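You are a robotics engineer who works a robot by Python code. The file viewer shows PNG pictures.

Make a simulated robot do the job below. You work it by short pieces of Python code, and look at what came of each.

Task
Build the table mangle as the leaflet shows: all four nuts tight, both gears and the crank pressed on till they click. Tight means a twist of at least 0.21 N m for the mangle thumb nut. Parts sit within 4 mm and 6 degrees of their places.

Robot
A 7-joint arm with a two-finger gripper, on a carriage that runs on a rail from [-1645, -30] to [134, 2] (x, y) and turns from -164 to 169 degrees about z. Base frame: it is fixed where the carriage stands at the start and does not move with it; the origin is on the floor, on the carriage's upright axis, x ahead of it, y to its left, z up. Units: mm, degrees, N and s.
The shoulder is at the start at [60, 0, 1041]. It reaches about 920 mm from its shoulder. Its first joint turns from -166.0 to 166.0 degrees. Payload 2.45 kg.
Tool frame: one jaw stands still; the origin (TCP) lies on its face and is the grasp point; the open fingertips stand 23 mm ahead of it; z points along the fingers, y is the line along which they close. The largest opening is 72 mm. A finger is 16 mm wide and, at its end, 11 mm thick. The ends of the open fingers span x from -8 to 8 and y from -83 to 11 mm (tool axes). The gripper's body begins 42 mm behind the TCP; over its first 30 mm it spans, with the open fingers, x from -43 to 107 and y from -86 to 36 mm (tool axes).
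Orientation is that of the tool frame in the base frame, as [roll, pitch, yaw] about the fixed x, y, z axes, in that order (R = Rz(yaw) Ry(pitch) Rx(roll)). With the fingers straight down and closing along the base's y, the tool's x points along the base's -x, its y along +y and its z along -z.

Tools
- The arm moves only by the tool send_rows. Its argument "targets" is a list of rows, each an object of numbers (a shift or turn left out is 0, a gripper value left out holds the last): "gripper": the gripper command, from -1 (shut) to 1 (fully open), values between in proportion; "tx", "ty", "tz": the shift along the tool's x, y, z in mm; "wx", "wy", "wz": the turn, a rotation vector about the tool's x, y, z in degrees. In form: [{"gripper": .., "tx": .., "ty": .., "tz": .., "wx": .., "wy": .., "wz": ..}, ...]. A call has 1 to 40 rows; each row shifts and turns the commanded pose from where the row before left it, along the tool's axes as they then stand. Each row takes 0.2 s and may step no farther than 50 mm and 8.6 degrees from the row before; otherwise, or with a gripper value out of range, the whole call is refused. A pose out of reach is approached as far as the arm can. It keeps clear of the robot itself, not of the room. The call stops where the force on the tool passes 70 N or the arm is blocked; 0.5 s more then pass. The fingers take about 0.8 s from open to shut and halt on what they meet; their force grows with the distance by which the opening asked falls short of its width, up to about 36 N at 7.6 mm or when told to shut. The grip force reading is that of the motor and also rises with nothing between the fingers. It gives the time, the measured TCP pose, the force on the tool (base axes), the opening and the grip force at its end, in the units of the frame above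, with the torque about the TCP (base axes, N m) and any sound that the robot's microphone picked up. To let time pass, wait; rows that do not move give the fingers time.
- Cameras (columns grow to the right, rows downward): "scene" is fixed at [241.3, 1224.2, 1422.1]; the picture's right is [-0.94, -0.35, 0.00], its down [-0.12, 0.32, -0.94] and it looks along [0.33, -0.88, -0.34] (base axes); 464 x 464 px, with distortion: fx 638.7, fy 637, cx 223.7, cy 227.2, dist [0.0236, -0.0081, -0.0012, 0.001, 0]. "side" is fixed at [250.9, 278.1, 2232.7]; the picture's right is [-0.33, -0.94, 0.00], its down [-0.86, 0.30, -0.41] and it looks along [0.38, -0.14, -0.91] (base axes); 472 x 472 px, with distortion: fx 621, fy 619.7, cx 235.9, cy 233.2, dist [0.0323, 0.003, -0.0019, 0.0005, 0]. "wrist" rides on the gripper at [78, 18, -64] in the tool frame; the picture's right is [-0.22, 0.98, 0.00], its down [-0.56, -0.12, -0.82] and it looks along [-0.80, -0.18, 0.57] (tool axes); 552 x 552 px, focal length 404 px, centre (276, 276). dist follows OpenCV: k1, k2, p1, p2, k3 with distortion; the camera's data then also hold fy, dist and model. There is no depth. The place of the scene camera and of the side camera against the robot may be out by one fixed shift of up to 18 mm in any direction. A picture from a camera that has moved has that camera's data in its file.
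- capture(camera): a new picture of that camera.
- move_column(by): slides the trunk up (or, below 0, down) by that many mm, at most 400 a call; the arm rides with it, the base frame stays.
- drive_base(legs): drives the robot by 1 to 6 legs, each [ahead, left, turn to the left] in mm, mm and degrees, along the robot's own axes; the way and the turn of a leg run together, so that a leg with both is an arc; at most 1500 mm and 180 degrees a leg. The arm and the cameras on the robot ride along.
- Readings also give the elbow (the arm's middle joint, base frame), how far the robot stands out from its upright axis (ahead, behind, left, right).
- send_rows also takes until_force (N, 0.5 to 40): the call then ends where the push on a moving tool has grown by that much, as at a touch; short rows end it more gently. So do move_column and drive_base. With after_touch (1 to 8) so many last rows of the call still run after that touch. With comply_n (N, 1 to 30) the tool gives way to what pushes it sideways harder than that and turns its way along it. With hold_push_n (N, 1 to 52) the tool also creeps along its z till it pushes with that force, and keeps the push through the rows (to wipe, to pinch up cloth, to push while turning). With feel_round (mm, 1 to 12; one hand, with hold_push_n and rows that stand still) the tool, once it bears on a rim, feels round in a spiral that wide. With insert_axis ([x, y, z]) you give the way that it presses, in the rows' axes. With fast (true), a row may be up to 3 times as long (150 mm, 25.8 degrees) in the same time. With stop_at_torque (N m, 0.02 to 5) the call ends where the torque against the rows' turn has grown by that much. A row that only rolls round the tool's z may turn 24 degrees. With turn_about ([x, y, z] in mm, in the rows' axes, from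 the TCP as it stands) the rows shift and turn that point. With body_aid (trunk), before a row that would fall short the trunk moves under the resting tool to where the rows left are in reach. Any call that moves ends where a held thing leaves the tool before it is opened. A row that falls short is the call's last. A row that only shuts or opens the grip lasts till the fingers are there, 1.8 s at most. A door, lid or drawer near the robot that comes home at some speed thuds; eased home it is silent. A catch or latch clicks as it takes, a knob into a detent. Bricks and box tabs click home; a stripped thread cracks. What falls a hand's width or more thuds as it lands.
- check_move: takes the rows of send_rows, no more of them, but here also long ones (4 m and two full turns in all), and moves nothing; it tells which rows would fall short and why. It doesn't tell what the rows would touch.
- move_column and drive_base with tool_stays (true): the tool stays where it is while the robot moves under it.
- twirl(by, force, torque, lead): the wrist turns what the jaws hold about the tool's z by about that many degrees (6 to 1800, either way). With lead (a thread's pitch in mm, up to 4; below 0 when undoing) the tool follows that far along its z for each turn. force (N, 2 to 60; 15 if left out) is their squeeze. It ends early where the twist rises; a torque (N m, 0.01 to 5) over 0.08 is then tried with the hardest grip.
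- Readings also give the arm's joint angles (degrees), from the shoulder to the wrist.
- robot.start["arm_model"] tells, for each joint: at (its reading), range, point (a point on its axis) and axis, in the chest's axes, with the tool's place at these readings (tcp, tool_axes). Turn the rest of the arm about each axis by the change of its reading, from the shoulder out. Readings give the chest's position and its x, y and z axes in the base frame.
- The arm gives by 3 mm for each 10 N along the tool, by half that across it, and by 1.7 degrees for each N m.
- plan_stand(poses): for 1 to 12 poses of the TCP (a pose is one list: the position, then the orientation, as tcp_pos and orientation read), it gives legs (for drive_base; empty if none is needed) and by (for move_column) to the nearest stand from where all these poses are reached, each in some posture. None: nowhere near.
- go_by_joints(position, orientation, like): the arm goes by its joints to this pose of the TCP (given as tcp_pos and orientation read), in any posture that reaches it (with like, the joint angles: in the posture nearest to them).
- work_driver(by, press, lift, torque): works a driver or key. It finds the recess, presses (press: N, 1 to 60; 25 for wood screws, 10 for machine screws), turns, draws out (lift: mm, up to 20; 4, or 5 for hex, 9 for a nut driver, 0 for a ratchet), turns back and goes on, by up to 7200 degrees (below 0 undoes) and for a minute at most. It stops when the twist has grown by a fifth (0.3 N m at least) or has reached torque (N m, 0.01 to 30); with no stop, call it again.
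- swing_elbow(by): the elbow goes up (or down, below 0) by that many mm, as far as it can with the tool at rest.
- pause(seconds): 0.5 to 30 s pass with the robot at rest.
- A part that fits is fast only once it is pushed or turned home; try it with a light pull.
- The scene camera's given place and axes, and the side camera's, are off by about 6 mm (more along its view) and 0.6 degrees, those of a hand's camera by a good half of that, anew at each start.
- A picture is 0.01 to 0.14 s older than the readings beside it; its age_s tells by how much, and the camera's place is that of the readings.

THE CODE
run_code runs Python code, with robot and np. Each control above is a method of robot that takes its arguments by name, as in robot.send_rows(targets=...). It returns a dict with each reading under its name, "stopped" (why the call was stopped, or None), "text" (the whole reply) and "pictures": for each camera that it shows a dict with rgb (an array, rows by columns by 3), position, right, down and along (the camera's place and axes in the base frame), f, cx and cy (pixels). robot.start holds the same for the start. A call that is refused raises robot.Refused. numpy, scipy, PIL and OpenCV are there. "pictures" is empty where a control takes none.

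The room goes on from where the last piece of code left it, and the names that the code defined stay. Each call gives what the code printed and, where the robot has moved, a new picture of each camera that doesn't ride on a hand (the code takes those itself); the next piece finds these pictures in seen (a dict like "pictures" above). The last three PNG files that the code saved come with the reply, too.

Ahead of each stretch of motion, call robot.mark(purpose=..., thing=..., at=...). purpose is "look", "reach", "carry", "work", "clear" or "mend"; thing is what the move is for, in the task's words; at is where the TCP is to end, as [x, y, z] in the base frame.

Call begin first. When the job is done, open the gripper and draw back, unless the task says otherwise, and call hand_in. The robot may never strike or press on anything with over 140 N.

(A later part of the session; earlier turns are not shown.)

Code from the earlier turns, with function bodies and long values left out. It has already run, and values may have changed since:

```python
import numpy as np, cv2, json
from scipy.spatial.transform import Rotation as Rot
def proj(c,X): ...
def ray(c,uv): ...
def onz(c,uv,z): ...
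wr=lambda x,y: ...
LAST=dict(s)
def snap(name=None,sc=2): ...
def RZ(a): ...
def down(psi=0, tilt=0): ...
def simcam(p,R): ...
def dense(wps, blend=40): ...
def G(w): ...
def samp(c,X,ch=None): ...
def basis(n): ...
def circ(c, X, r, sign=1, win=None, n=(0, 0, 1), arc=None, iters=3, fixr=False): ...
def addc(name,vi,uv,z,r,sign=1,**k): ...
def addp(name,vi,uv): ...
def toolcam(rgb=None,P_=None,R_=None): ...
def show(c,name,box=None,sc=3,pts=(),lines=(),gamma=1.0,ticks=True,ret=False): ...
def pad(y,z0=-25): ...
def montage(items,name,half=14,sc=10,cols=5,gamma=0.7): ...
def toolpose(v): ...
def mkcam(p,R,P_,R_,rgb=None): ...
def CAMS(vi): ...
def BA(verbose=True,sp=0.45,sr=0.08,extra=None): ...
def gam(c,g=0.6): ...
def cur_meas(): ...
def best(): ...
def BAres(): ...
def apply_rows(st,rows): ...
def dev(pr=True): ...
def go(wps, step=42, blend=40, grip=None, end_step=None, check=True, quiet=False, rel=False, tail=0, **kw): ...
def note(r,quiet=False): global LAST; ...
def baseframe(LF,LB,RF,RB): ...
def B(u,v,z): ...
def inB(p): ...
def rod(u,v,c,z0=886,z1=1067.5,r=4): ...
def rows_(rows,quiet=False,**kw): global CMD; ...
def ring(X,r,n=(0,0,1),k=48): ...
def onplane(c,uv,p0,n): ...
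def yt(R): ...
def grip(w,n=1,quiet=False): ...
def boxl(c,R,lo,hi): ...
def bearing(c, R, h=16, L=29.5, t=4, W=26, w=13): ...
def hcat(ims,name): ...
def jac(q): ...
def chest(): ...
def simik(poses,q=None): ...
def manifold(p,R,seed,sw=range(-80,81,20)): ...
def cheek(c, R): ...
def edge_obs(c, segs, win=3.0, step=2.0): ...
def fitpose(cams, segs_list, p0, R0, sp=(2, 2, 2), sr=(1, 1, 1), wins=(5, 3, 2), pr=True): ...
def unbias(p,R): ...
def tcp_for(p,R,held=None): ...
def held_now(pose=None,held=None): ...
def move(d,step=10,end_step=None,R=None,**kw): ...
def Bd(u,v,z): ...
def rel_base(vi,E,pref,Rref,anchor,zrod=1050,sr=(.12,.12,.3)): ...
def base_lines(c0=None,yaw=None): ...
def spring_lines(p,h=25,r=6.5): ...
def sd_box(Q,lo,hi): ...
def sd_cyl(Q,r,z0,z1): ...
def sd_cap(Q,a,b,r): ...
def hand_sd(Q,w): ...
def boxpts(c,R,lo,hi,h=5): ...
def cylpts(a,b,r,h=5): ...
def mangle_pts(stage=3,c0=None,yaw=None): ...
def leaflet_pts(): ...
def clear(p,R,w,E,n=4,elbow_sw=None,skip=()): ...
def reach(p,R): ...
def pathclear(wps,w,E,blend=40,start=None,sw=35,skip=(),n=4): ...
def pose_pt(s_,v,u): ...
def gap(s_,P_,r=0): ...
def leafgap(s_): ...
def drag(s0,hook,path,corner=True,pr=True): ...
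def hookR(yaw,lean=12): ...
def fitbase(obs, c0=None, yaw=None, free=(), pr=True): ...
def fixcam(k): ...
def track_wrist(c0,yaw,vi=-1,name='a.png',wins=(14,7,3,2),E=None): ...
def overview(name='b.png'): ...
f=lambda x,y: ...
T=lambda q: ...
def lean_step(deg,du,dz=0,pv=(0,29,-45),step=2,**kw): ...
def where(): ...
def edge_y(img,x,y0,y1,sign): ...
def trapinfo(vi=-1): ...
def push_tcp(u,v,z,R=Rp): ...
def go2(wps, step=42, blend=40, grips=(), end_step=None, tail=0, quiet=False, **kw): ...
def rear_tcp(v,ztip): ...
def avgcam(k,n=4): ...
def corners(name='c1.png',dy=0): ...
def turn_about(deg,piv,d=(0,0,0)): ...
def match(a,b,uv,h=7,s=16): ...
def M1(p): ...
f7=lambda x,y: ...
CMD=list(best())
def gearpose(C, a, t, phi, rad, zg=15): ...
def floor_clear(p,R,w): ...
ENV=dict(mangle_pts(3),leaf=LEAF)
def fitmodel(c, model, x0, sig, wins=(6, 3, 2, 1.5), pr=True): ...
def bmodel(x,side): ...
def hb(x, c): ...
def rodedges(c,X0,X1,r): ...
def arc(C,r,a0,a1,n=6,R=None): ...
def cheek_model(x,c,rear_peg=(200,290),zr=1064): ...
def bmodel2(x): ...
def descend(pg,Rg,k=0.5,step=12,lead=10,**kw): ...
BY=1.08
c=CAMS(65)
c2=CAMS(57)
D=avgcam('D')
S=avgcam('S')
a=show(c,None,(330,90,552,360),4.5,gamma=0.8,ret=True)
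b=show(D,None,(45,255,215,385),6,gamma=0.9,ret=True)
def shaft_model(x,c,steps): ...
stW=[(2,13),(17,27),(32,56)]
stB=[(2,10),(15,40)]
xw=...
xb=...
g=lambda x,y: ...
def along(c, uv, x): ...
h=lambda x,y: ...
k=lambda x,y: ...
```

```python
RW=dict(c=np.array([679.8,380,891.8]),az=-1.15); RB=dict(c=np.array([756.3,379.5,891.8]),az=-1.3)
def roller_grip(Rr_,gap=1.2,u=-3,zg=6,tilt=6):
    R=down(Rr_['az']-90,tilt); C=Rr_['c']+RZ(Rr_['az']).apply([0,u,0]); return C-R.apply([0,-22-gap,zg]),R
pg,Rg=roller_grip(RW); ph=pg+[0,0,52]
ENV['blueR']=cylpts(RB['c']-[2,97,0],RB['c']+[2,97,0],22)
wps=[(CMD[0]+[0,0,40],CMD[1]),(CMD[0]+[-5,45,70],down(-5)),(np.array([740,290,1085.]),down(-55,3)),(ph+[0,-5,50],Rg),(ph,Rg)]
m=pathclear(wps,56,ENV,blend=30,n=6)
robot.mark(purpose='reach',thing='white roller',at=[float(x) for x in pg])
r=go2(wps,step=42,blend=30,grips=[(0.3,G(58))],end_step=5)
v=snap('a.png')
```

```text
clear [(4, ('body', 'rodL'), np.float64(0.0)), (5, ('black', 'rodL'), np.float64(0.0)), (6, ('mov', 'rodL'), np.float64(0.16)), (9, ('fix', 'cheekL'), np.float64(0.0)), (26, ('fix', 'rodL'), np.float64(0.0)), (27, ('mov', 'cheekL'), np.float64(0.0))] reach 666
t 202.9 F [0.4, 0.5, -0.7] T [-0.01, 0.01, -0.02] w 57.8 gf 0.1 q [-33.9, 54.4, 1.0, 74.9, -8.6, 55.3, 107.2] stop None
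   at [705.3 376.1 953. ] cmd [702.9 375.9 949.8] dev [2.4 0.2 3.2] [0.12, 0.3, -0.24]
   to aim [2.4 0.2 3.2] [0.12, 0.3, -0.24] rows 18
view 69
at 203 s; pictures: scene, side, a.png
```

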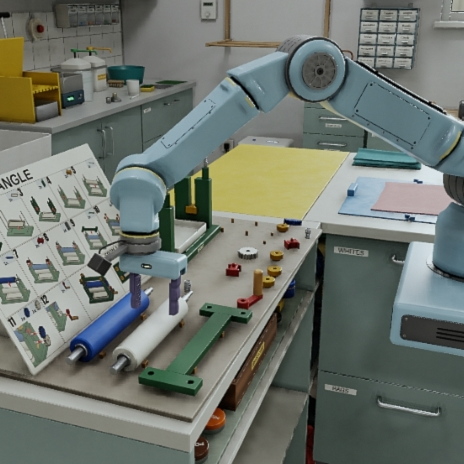

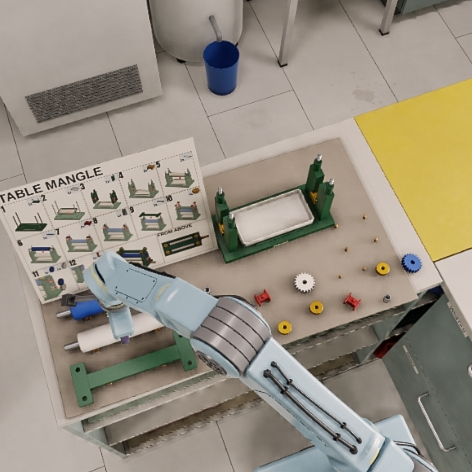

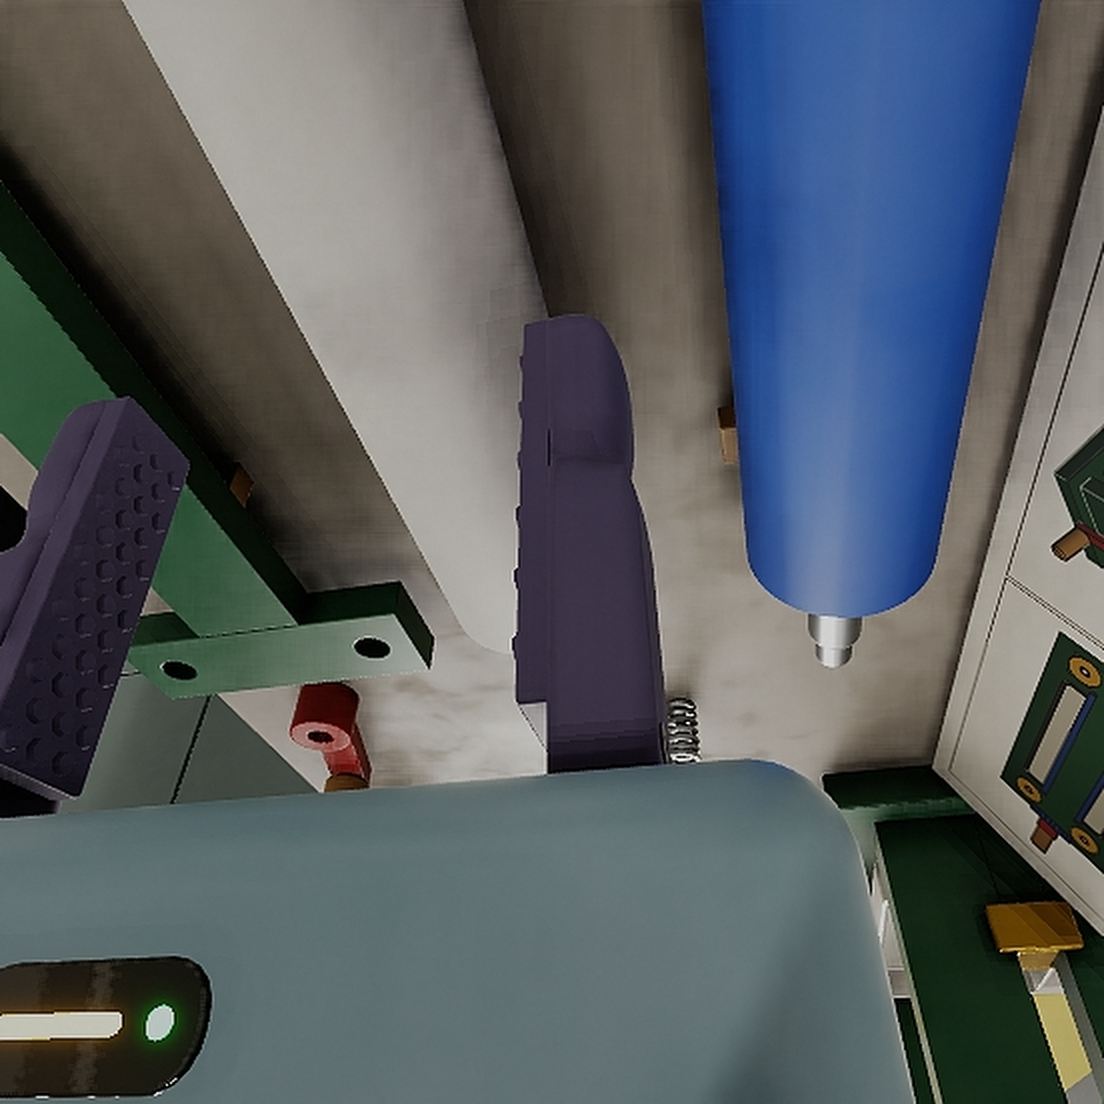

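```python
c=CAMS(-1)
def rmodel(x,c,y0,rng):
    cx,az,r_,z=x; a=RZ(az).apply([0,1,0]); o=np.array([cx,y0,z]); out=[]
    for k,(s0,s1) in enumerate(rng): out.append(rodedges(c,o+a*s0,o+a*s1,r_)[k])
    return out
for k in(0,1): print(proj(c,rodedges(c,RW['c']-[0,80,0],RW['c']+[0,50,0],22)[k]))
xw=fitmodel(c,lambda x:rmodel(x,c,380,[(-85,45),(-5,45)]),[679.8,-1.15,22,891.8],[2,.5,.5,.3],wins=(6,3,2))
xb=fitmodel(c,lambda x:rmodel(x,c,379.5,[(-85,45),(-85,45)]),[756.3,-1.3,22,891.8],[2,.5,.5,.3],wins=(6,3,2))
show(c,'a.png',None,2,lines=rmodel(xw,c,380,[(-85,45),(-5,45)])+rmodel(xb,c,379.5,[(-85,45),(-85,45)]))
```

```text
[[302.5 261. ]
 [206.9 -71.5]]
[[221.2 294.9]
 [ 49.7 -11.4]]
  edges [-0.0, 0.0]
  x [680.39, -0.75, 21.98, 891.79] sd [0.12, 0.17, 0.07, 0.3]
  edges [-0.0, 0.0]
  x [757.38, -0.65, 21.95, 891.8] sd [0.08, 0.06, 0.06, 0.3]
at 203 s; pictures: a.png
```

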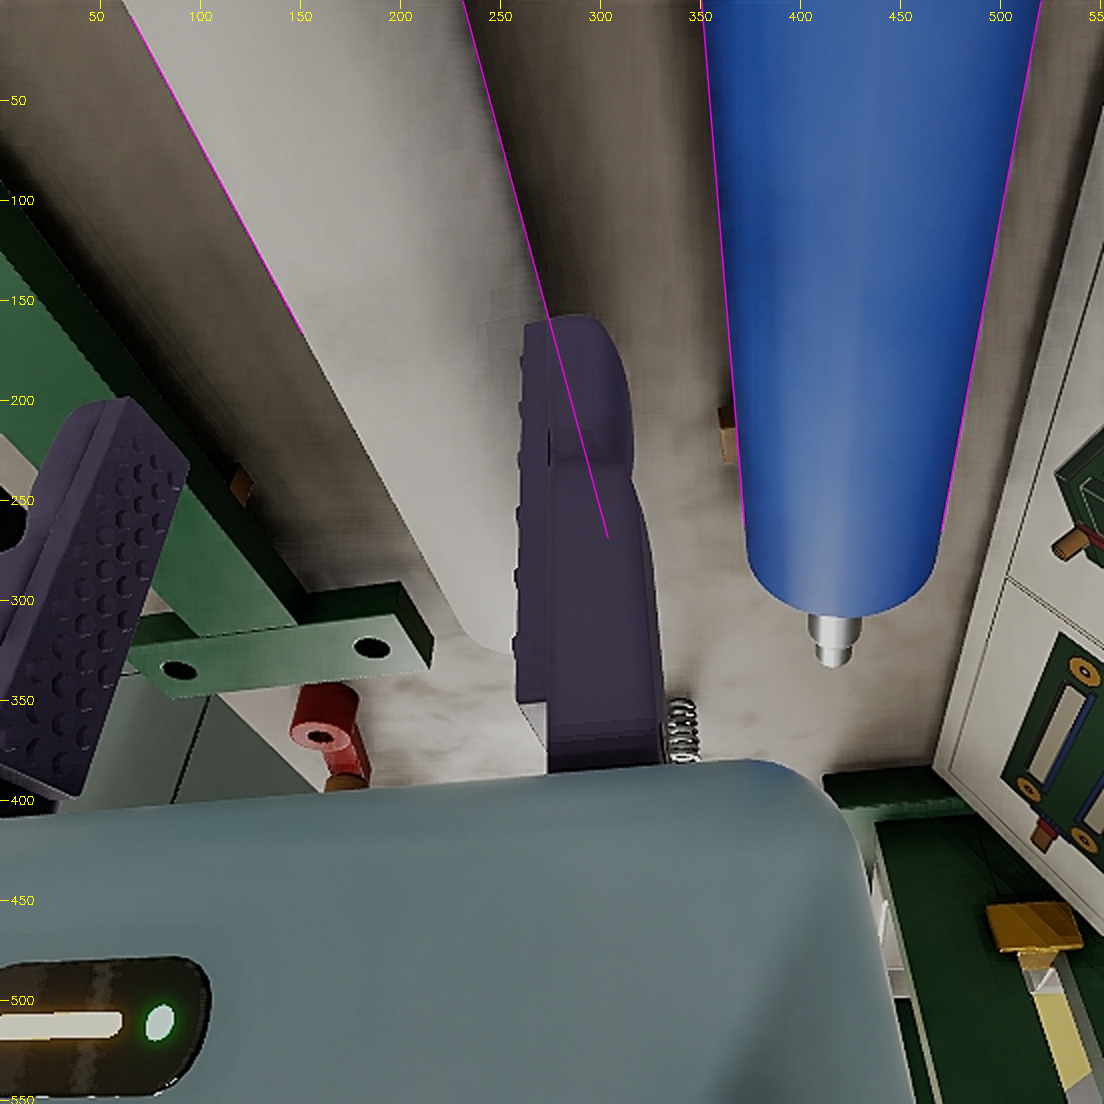

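```python
RW=dict(c=np.array([680.4,380,891.8]),az=-0.8); RB=dict(c=np.array([757.4,379.5,891.8]),az=-0.7)
pg,Rg=roller_grip(RW,gap=1.0); t=pg-np.array([1.6,0,2.0])
r=go([(t+[0.5,0,25],Rg),(t,Rg)],step=16,blend=5,end_step=3); p,R=best(); o0=R.inv().apply(RW['c']-p); print('centre in tool',o0)
if abs(o0[1]+23)<2 and np.linalg.norm(LAST['contact_force'])<4:
    r=rows_([dict(gripper=-1)]); v=snap(); p,R=best(); o0=R.inv().apply(RW['c']-p); print('centre in tool',o0)
    robot.mark(purpose='carry',thing='white roller',at=[float(x) for x in B(-3,22,953)])
    HELD=(np.array([o0[0],-21.7,o0[2]]),R.inv()*RZ(R.apply([0,1,0])[1]*57.3))
    pt,Rt=tcp_for(B(0,0,1032),RZ(BY)); print(pt,Rt.as_euler('xyz',degrees=True))
    wps=[(CMD[0]+[0,0,60],CMD[1]),(np.array([725,300,1112.]),CMD[1]),(pt+[-40,30,82],Rt),(pt+[0,0,72],Rt),(pt,Rt)]
    def heldclear(wps,parts,E,blend=30,start=None):
        at,L=dense([start or tuple(CMD)]+list(wps),blend); res={}
        for t in np.linspace(0,L,int(L/6)):
            o,Ro=held_now(at(t))
            for k,Q in E.items():
                Ql=Ro.inv().apply(Q-o)
                for nm,fn in parts.items():
                    d=float(fn(Ql).min())
                    if (nm,k) not in res or d<res[(nm,k)][0]: res[(nm,k)]=(round(d,1),round(t/L,2))
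        print('   held clear',sorted([(v[0],k,v[1]) for k,v in res.items()])[:5]); return min(v[0] for v in res.values())
    def sd_cyl_y(Q,r,y0,y1): 
        d=np.c_[np.hypot(Q[:,0],Q[:,2])-r,np.maximum(y0-Q[:,1],Q[:,1]-y1)]; return np.linalg.norm(np.maximum(d,0),axis=1)+np.minimum(d.max(1),0)
    RP=dict(body=lambda Q:sd_cyl_y(Q,22,-97,97),collar=lambda Q:sd_cyl_y(Q,12,-99.3,99.3),shaft=lambda Q:sd_cyl_y(Q,7,-159,131))
    heldclear(wps,RP,ENV); pathclear(wps,44,ENV,blend=30,n=5)
```

```text
t 204.3 F [0.5, -0.3, 0.3] T [0.0, 0.0, 0.01] w 57.8 gf 0.0 q [-33.9, 59.2, 1.1, 75.7, -6.3, 48.4, 108.2] stop None
   at [703.3 376.9 897. ] cmd [701.7 376.1 895.8] dev [1.5 0.8 1.3] [0.4, -0.09, -0.13]
   to aim [1.5 0.8 1.3] [0.4, -0.09, -0.13] rows 5
centre in tool [  2.2 -22.9   5.5]
t 205.4 F [-3.5, 0.8, 0.2] T [0.02, 0.0, 0.01] w 43.6 gf 35.4 q [-33.9, 59.2, 1.1, 75.7, -6.3, 48.5, 108.1] stop None
   > mean force: [-1.3, 0.78, 0.0]
   at [703.2 377.  897.2] cmd [701.7 376.1 895.8] dev [1.5 0.9 1.4] [0.41, 0.02, -0.12]
view 70
centre in tool [  2.  -22.9   5.7]
[ 843.2  -25.6 1037.4] [-180.    -6.4   91.1]
   held clear [(8.2, ('body', 'cheekL'), np.float64(1.0)), (8.2, ('body', 'cheekR'), np.float64(1.0)), (13.1, ('collar', 'cheekL'), np.float64(1.0)), (13.1, ('collar', 'cheekR'), np.float64(1.0)), (16.0, ('shaft', 'cheekL'), np.float64(0.99))]
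   clear [(20, ('fix', 'blueR'), np.float64(0.0)), (25, ('body', 'blueR'), np.float64(0.0)), (25, ('fix', 'rodL'), np.float64(0.67)), (31, ('black', 'blueR'), np.float64(0.0)), (40, ('cam', 'rodL'), np.float64(1.0))] reach 678
at 205 s; pictures: scene, side
```

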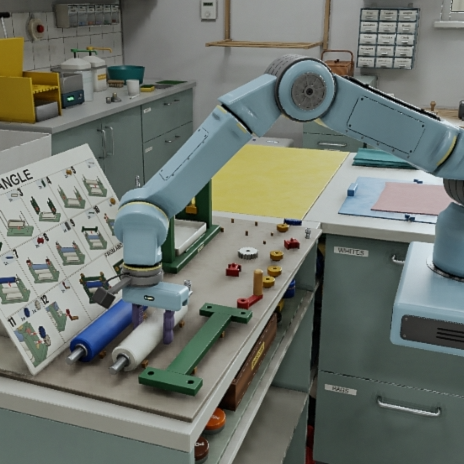

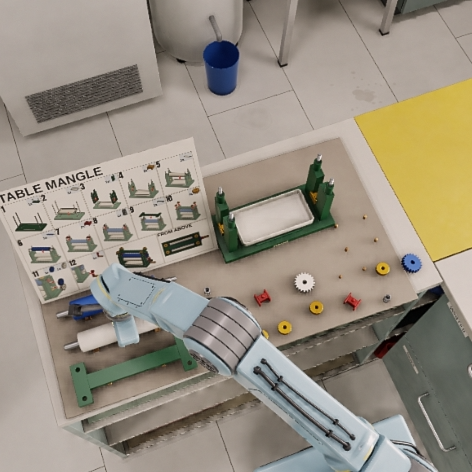

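```python
r=go([wps[0],(np.array([722,320,1105.]),CMD[1])],step=36,blend=30,end_step=14)
v=snap(); c=CAMS(-1)
def hroll(x,c,rng=((-5,45),(-85,45))):
    o,Ro=held_now((c['tp'],c['tR'])); a=(Ro*Rot.from_euler('zx',[x[2],x[3]],degrees=True)).apply([0,1,0]); o=o+np.array([x[0],0,x[1]])
    return [rodedges(c,o+a*s0,o+a*s1,22)[k] for k,(s0,s1) in enumerate(rng)]
rng=((18,55),(5,55))
xh=fitmodel(c,lambda x:hroll(x,c,rng),[0,0,0,0],[1,1,1,2],wins=(6,3,2))
show(c,'a.png',None,2,lines=hroll(xh,c,rng))
D=avgcam('D'); S=avgcam('S'); o,Ro=held_now(); L=[[o+Ro.apply([0,-159,0]),o+Ro.apply([0,131,0])]]
show(S,'c2.png',(60,80,260,260),5,lines=L)
```

```text
t 207.4 F [0.4, -0.1, -6.6] T [0.01, -0.15, -0.02] w 43.6 gf 35.2 q [-28.5, 41.6, 0.7, 71.5, -15.5, 75.1, 96.6] stop None
   at [ 725.4  317.9 1109.2] cmd [ 722.  320. 1105.] dev [ 3.4 -2.1  4.2] [0.43, -0.18, -0.11]
   to aim [ 3.4 -2.1  4.2] [0.43, -0.18, -0.11] rows 8
view 71
  edges [0.0, -0.0]
  x [-0.21, -0.51, 0.25, 0.09] sd [0.2, 0.26, 0.34, 0.5]
at 207 s; pictures: scene, side, a.png, c2.png
```

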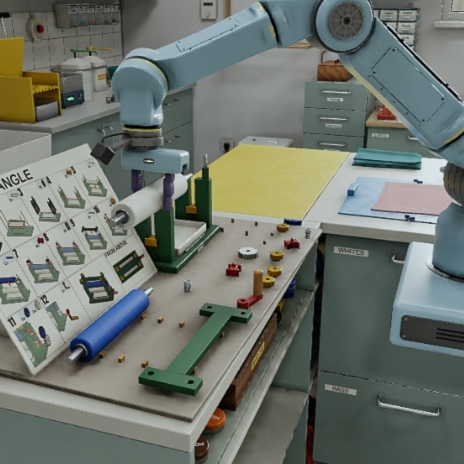

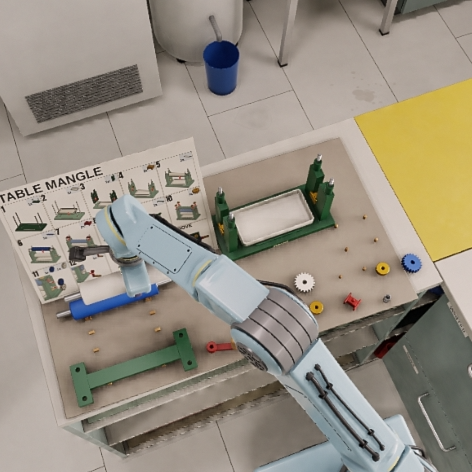

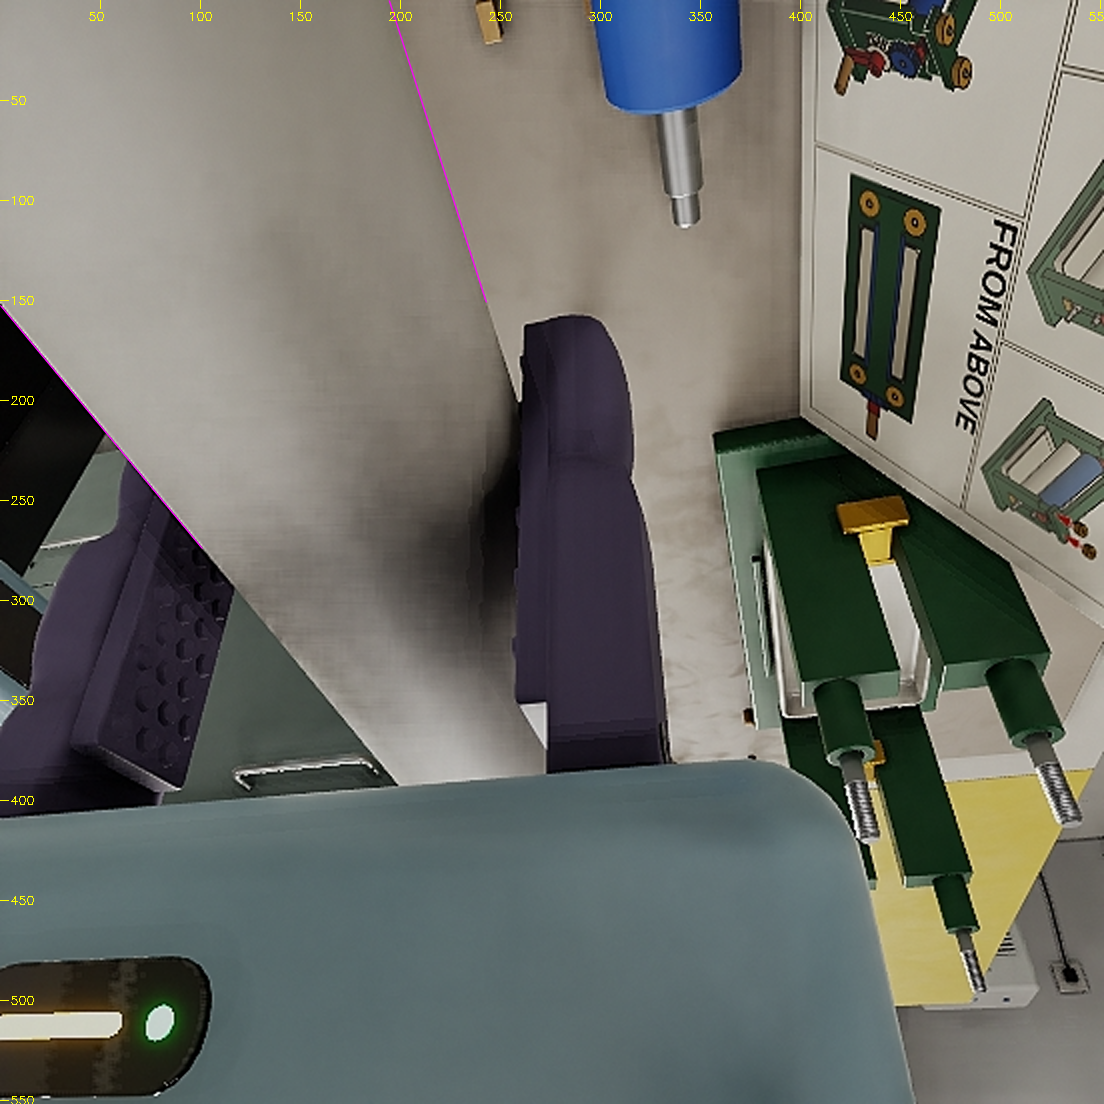

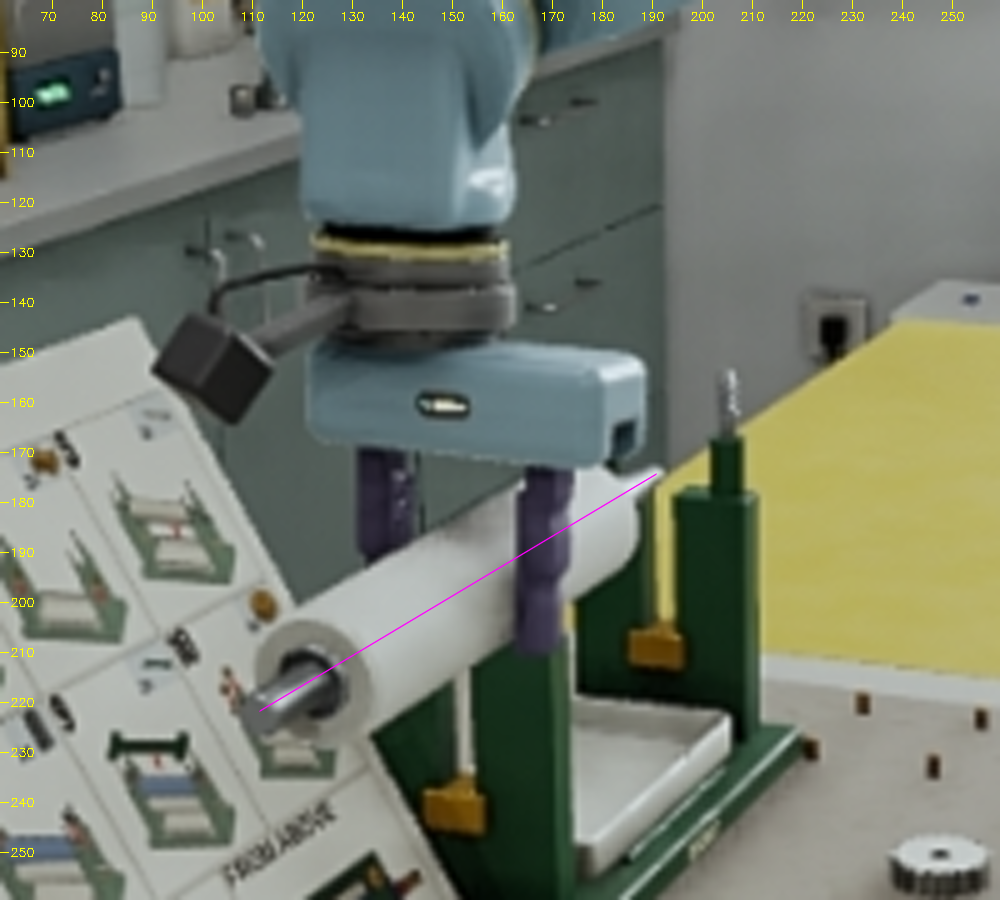

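```python
pt,Rt=tcp_for(B(0,0,1026),RZ(BY))
wps=[(pt+[-30,60,78],Rt),(pt+[0,0,74],Rt),(pt+[0,0,30],Rt),(pt,Rt)]
heldclear(wps,RP,ENV,blend=25)
r=go([(p-np.array([1.2,0,0.5]),R) for p,R in wps],step=36,blend=25,end_step=3)
v=snap('a.png'); o,Ro=held_now(); print('ends',inB(o+Ro.apply([0,115,0])),inB(o+Ro.apply([0,-115,0])))
S=avgcam('S'); D=avgcam('D'); L=[[o+Ro.apply([0,-159,0]),o+Ro.apply([0,131,0])]]
hcat([show(S,None,(115,150,225,260),8,ret=True,gamma=0.7),show(D,None,(205,150,355,260),7,ret=True,gamma=0.8)],'c2.png')
```

```text
held clear [(8.0, ('body', 'cheekL'), np.float64(1.0)), (8.0, ('body', 'cheekR'), np.float64(1.0)), (8.4, ('collar', 'cheekL'), np.float64(1.0)), (8.4, ('collar', 'cheekR'), np.float64(1.0)), (11.2, ('shaft', 'cheekL'), np.float64(1.0))]
t 211.4 F [0.4, 0.1, -5.0] T [-0.02, -0.11, 0.04] w 43.6 gf 35.2 q [4.7, 53.0, 0.8, 62.0, -15.4, 77.6, 60.2] stop None
   at [ 843.7  -26.2 1033.8] cmd [ 842.   -25.6 1030.9] dev [ 1.7 -0.6  2.9] [0.16, -0.02, -0.06]
   to aim [ 1.7 -0.6  2.9] [0.16, -0.02, -0.07] rows 15
view 72
ends [ 114.5    0.6 1028.7] [-115.5    0.4 1028.1]
at 211 s; pictures: scene, side, a.png, c2.png
```

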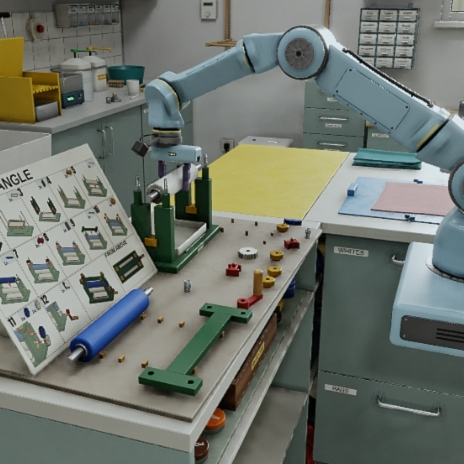

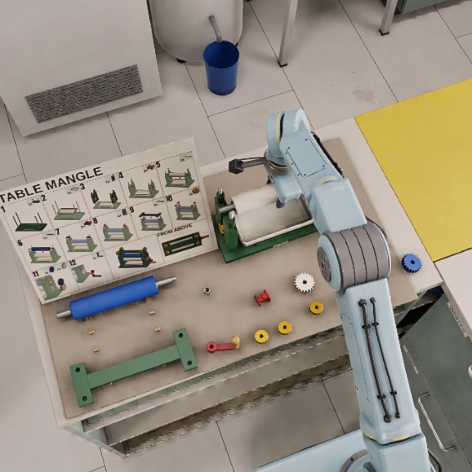

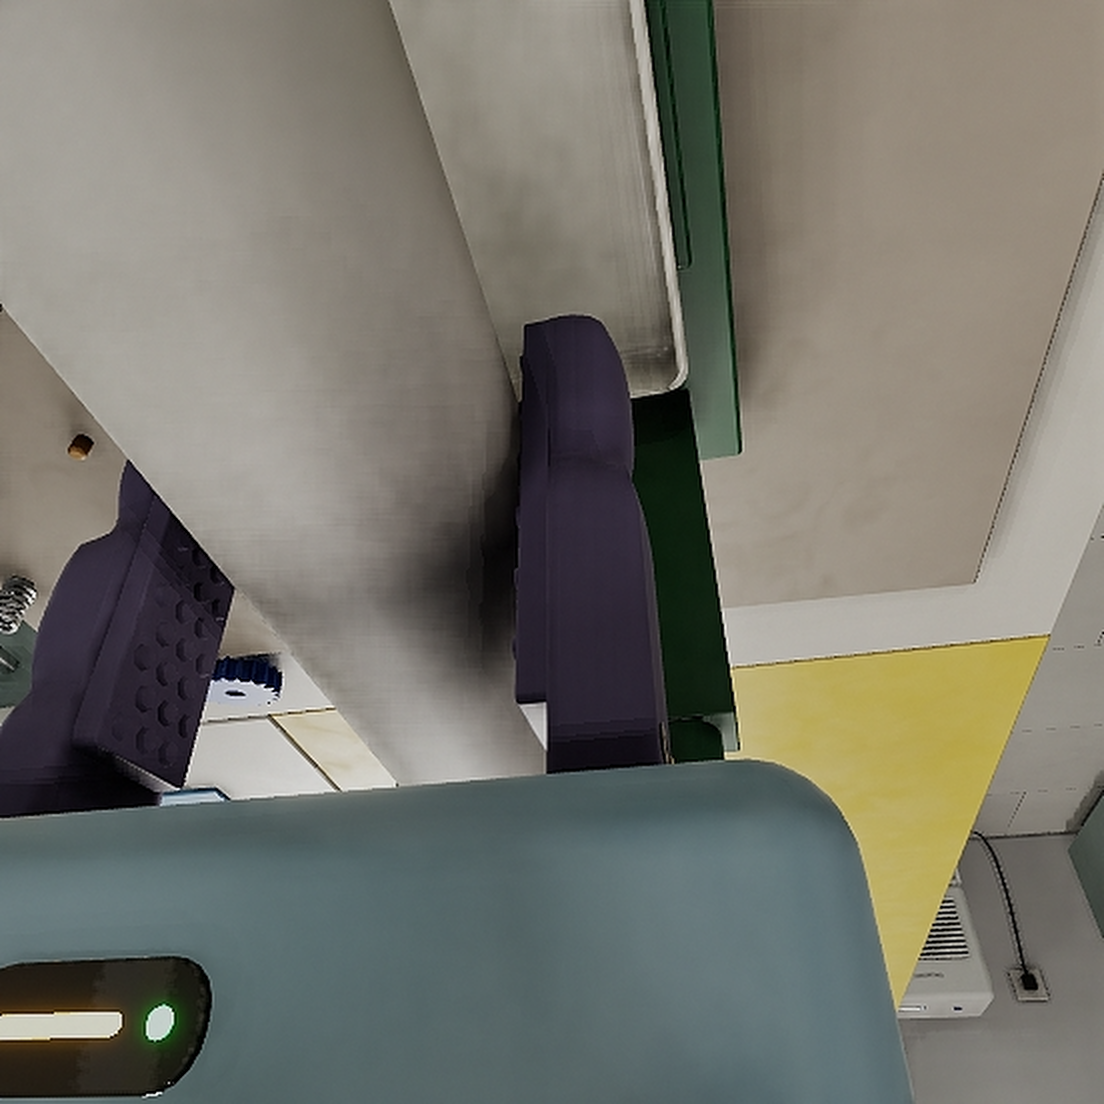

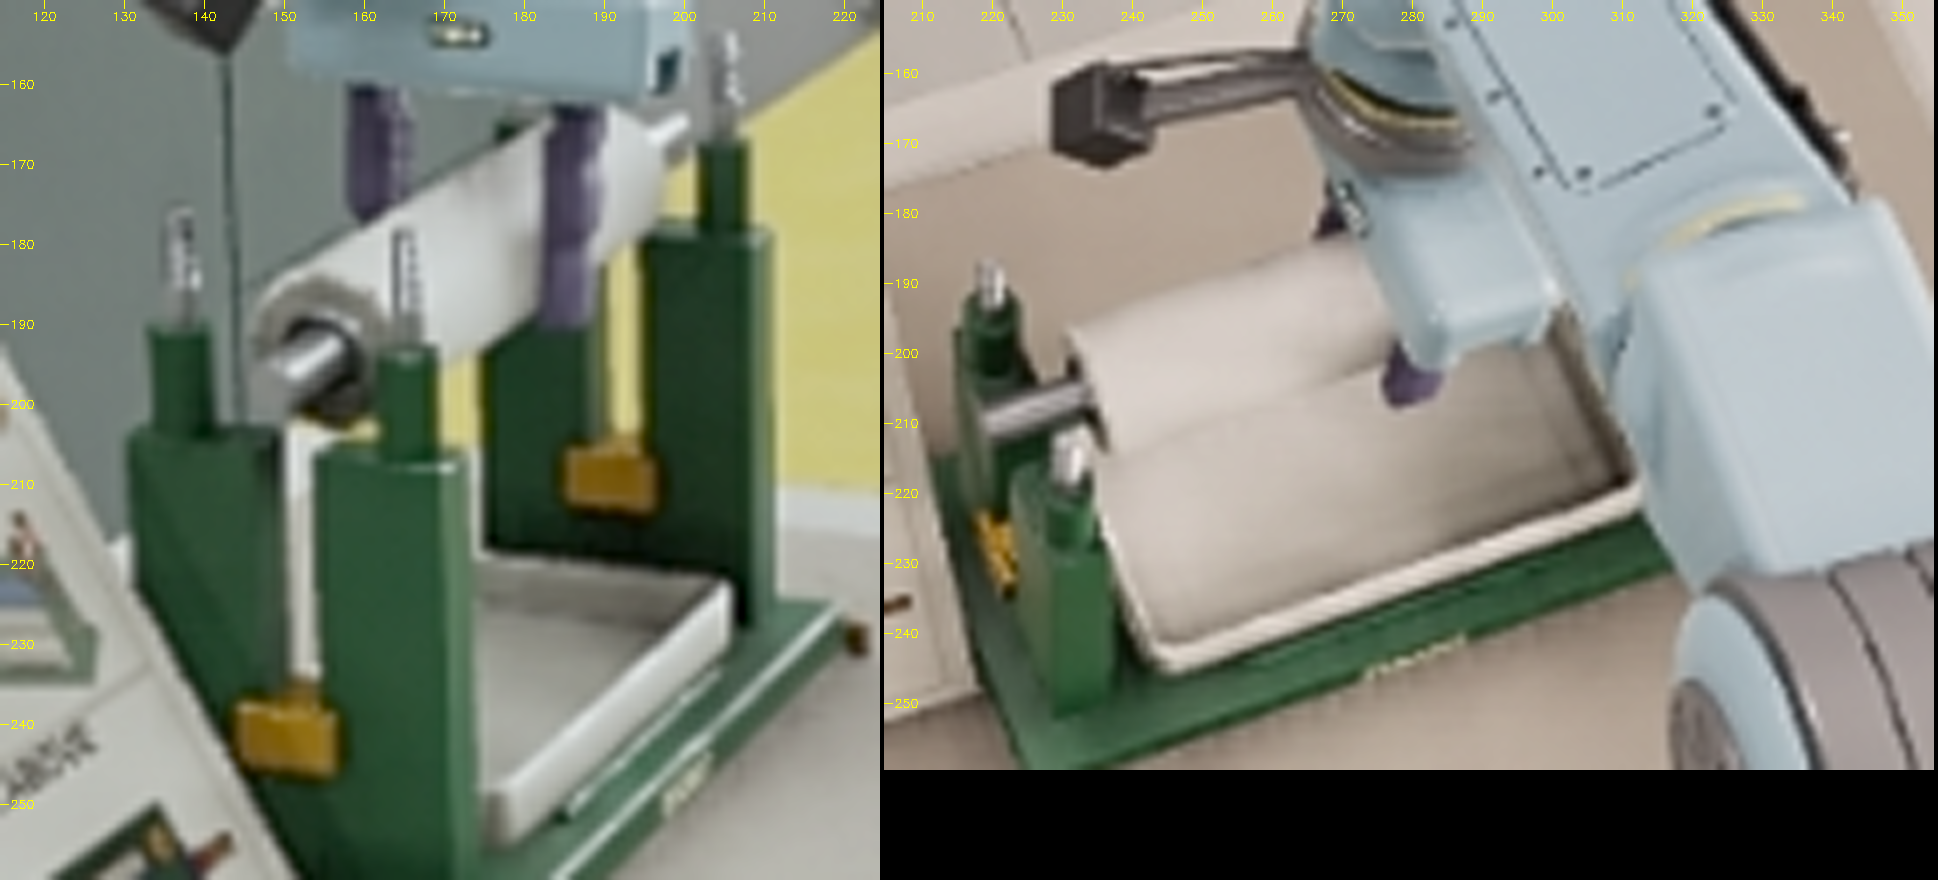

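```python
r=go([(CMD[0]+Bd(0.5,-0.3,-22),CMD[1]),(CMD[0]+Bd(0.5,-0.3,-84),CMD[1])],step=5,blend=3,end_step=2,until_force=8)
v=snap('a.png'); o,Ro=held_now(); print('ends',inB(o+Ro.apply([0,115,0])),inB(o+Ro.apply([0,-115,0])))
S=avgcam('S'); D=avgcam('D')
hcat([show(S,None,(115,160,225,270),8,ret=True,gamma=0.7),show(D,None,(205,160,355,270),7,ret=True,gamma=0.8)],'c2.png')
```

```text
t 215.1 F [0.2, -2.2, 2.1] T [0.02, 0.07, 0.04] w 43.6 gf 35.3 q [4.8, 58.5, 1.0, 65.7, -11.3, 66.5, 62.8] stop None
   at [841.  -26.1 951.9] cmd [841.7 -25.1 946.9] dev [-0.7 -0.9  5. ] [0.22, -0.03, -0.12]
   to aim [-0.7 -0.9  5. ] [0.22, -0.03, -0.12] rows 17
view 73
ends [114.7  -1.9 947. ] [-115.3   -2.4  946.1]
at 215 s; pictures: scene, side, a.png, c2.png
```

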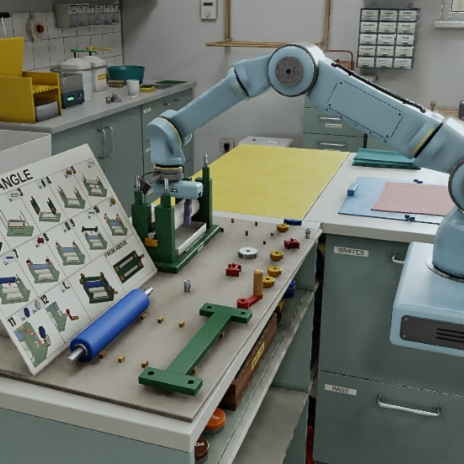

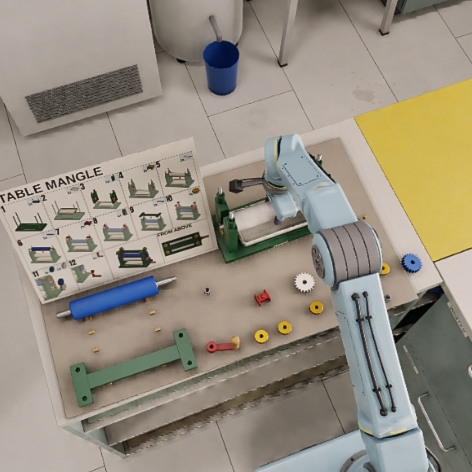

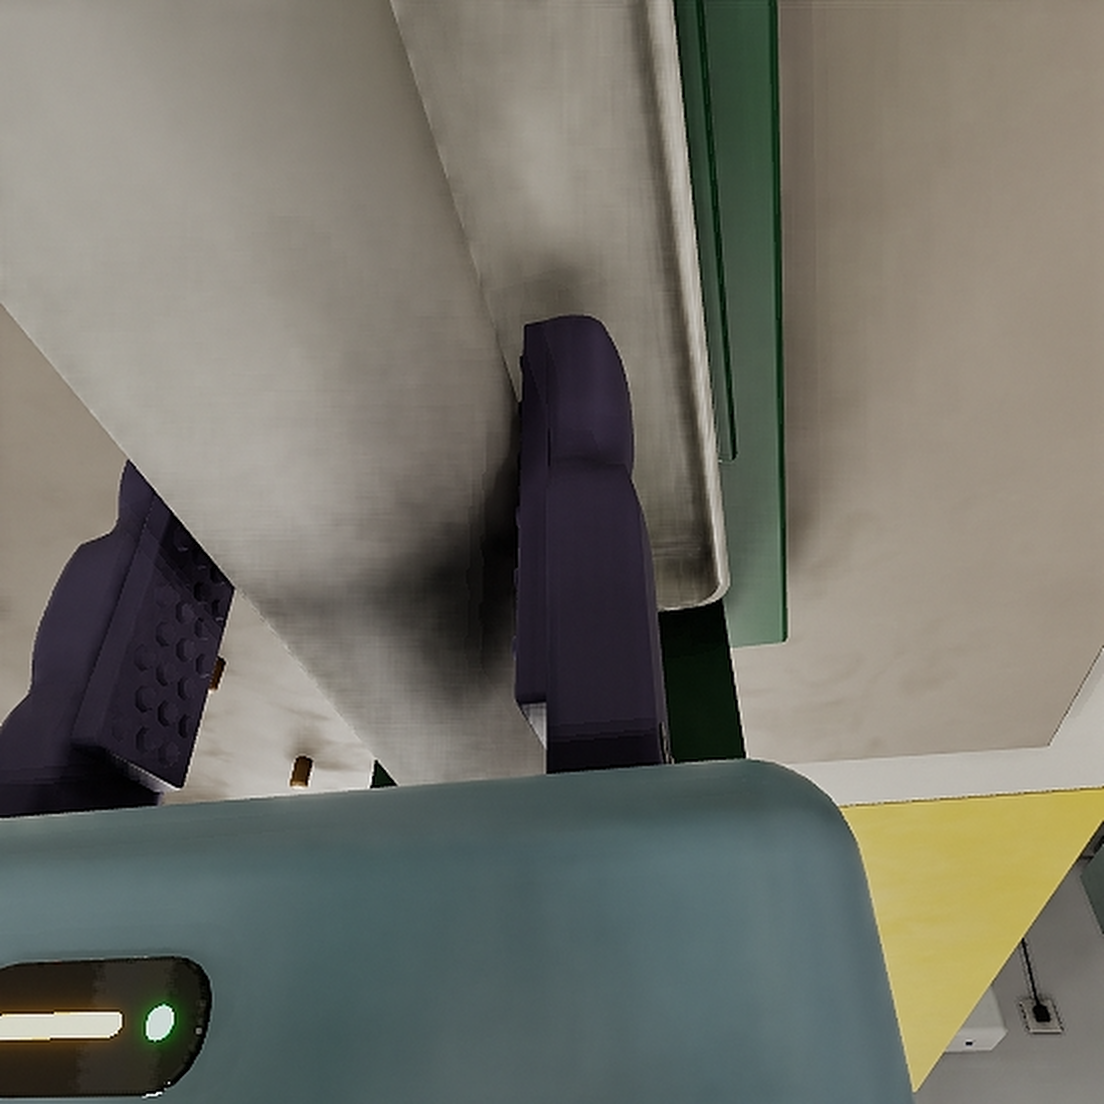

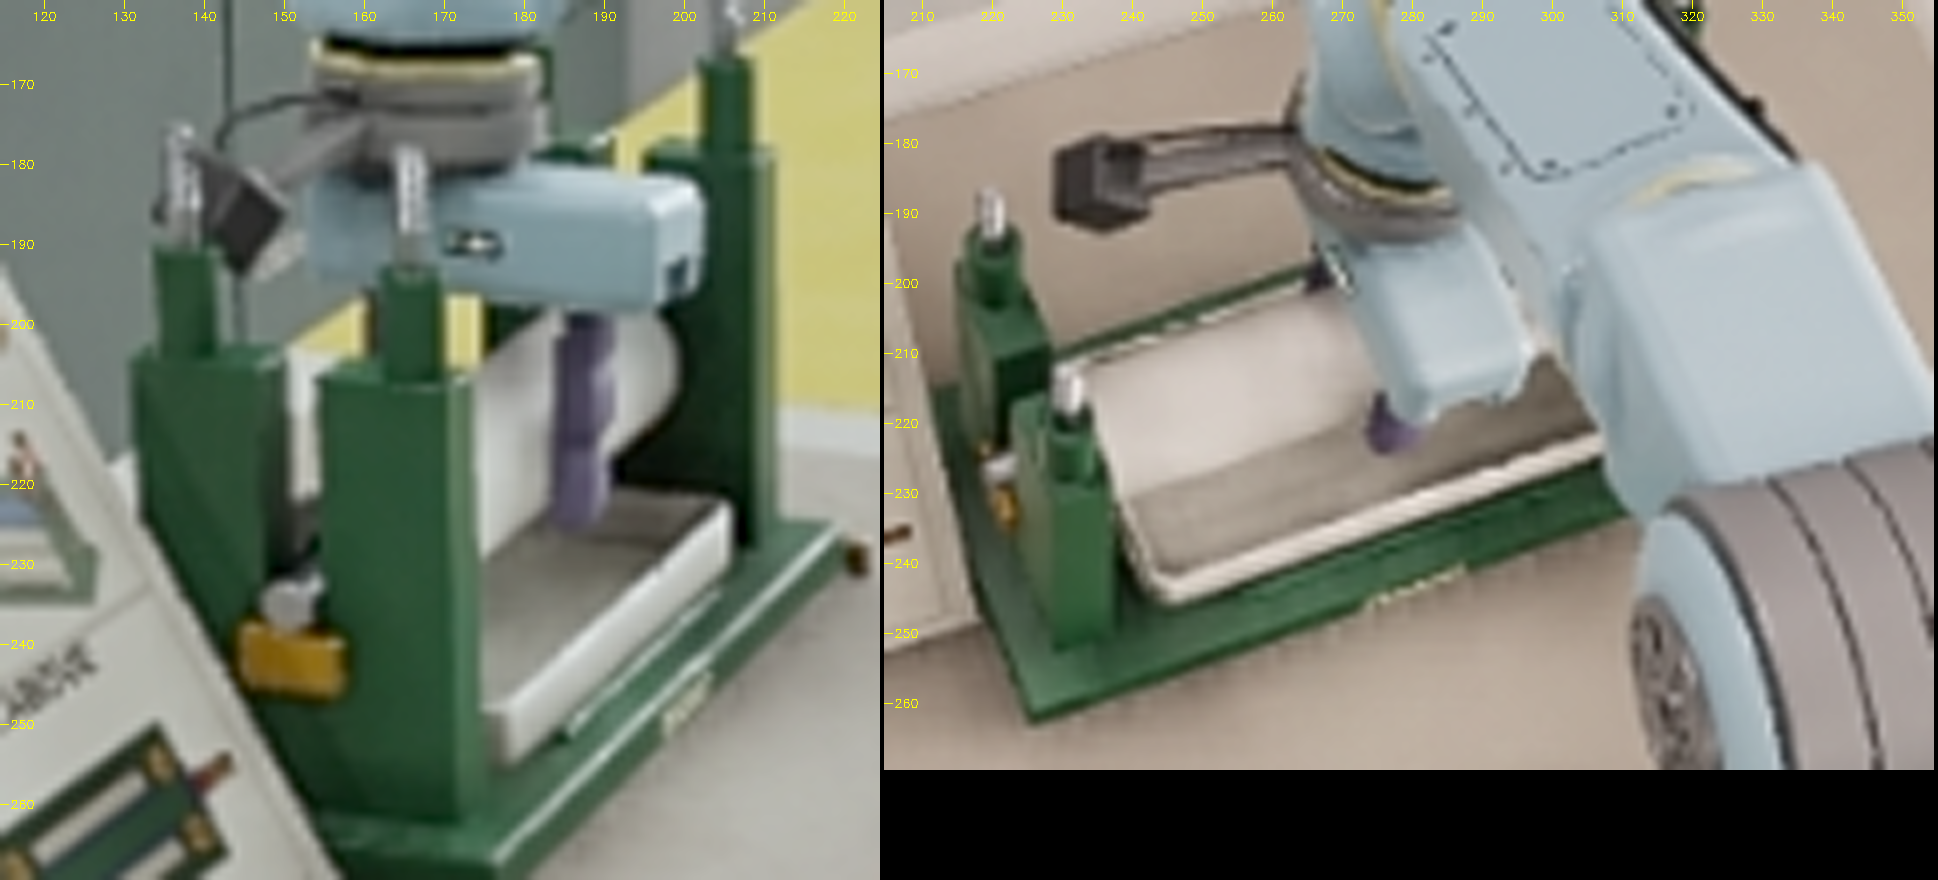

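```python
ZL=946.8
robot.mark(purpose='clear',thing='white roller',at=[846,-25,1100])
r=rows_([dict(gripper=G(58))])
ENV.pop('blueR',None); ENV['rollW']=np.vstack([cylpts(B(-97,0,ZL),B(97,0,ZL),22),cylpts(B(-159,0,ZL),B(131,0,ZL),7)])
pg,Rg=roller_grip(RB,gap=1.0); ph=pg+[0,0,45]
p0=CMD[0]+Bd(0,4,5)
wps=[(p0+[0,0,10],CMD[1]),(p0+[0,0,150],CMD[1]),(np.array([815,130,1118.]),CMD[1]),(np.array([783,330,1085.]),Rg),(ph+[0,0,40],Rg),(ph,Rg)]
m=pathclear(wps,58,ENV,blend=25,n=6)
if m>=-1:
    robot.mark(purpose='reach',thing='blue roller',at=[float(x) for x in pg])
    r=go(wps,step=42,blend=25,end_step=5)
    v=snap(); c=CAMS(-1); rg=[(0,45),(-85,45)]
    xb=fitmodel(c,lambda x:rmodel(x,c,379.5,rg),[757.4,-0.7,22,891.8],[2,.5,.1,.3],wins=(6,3,2))
    show(c,'a.png',None,2,lines=rmodel(xb,c,379.5,rg))
```

```text
t 216.5 F [0.4, -0.5, -0.5] T [-0.01, 0.0, 0.01] w 57.5 gf 0.0 q [4.8, 58.5, 0.9, 65.6, -11.3, 66.6, 62.8] stop None
   > mean force: [-0.25, -0.13, -1.27]
   at [841.4 -25.7 952.1] cmd [841.7 -25.1 946.9] dev [-0.3 -0.6  5.2] [0.22, -0.04, -0.04]
   clear [(-2, ('fix', 'rollW'), np.float64(0.0)), (8, ('cam', 'cheekL'), np.float64(0.0)), (12, ('mov', 'rollW'), np.float64(0.04)), (14, ('cam', 'rodL'), np.float64(0.0)), (16, ('mov', 'tray'), np.float64(0.0)), (17, ('body', 'rollW'), np.float64(0.0))] reach 691
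at 217 s; pictures: scene, side
```

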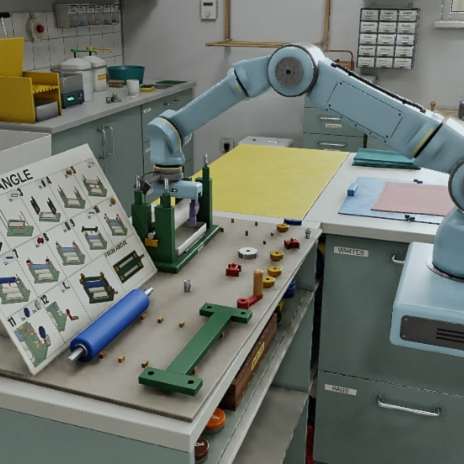

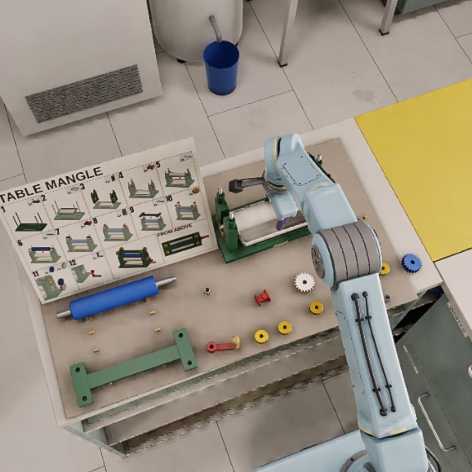

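```python
robot.mark(purpose='reach',thing='blue roller',at=[float(x) for x in pg])
r=go(wps,step=42,blend=25,end_step=5)
v=snap(); c=CAMS(-1); rg=[(0,45),(-85,45)]
xb=fitmodel(c,lambda x:rmodel(x,c,379.5,rg),[757.4,-0.7,22,891.8],[2,.5,.1,.3],wins=(6,3,2))
show(c,'a.png',None,2,lines=rmodel(xb,c,379.5,rg))
```

```text
t 220.9 F [0.9, 1.2, 0.6] T [0.0, 0.01, 0.02] w 57.5 gf 0.0 q [-31.3, 65.1, -1.5, 51.8, -11.7, 70.7, 98.1] stop None
   at [781.7 374.7 945.4] cmd [780.4 375.6 942.8] dev [ 1.4 -0.9  2.6] [0.32, 0.1, 0.03]
   to aim [ 1.4 -0.9  2.6] [0.32, 0.1, 0.03] rows 19
view 74
  edges [0.2, -0.0]
  x [757.06, -0.64, 21.88, 891.61] sd [0.11, 0.07, 0.06, 0.27]
at 221 s; pictures: scene, side, a.png
```

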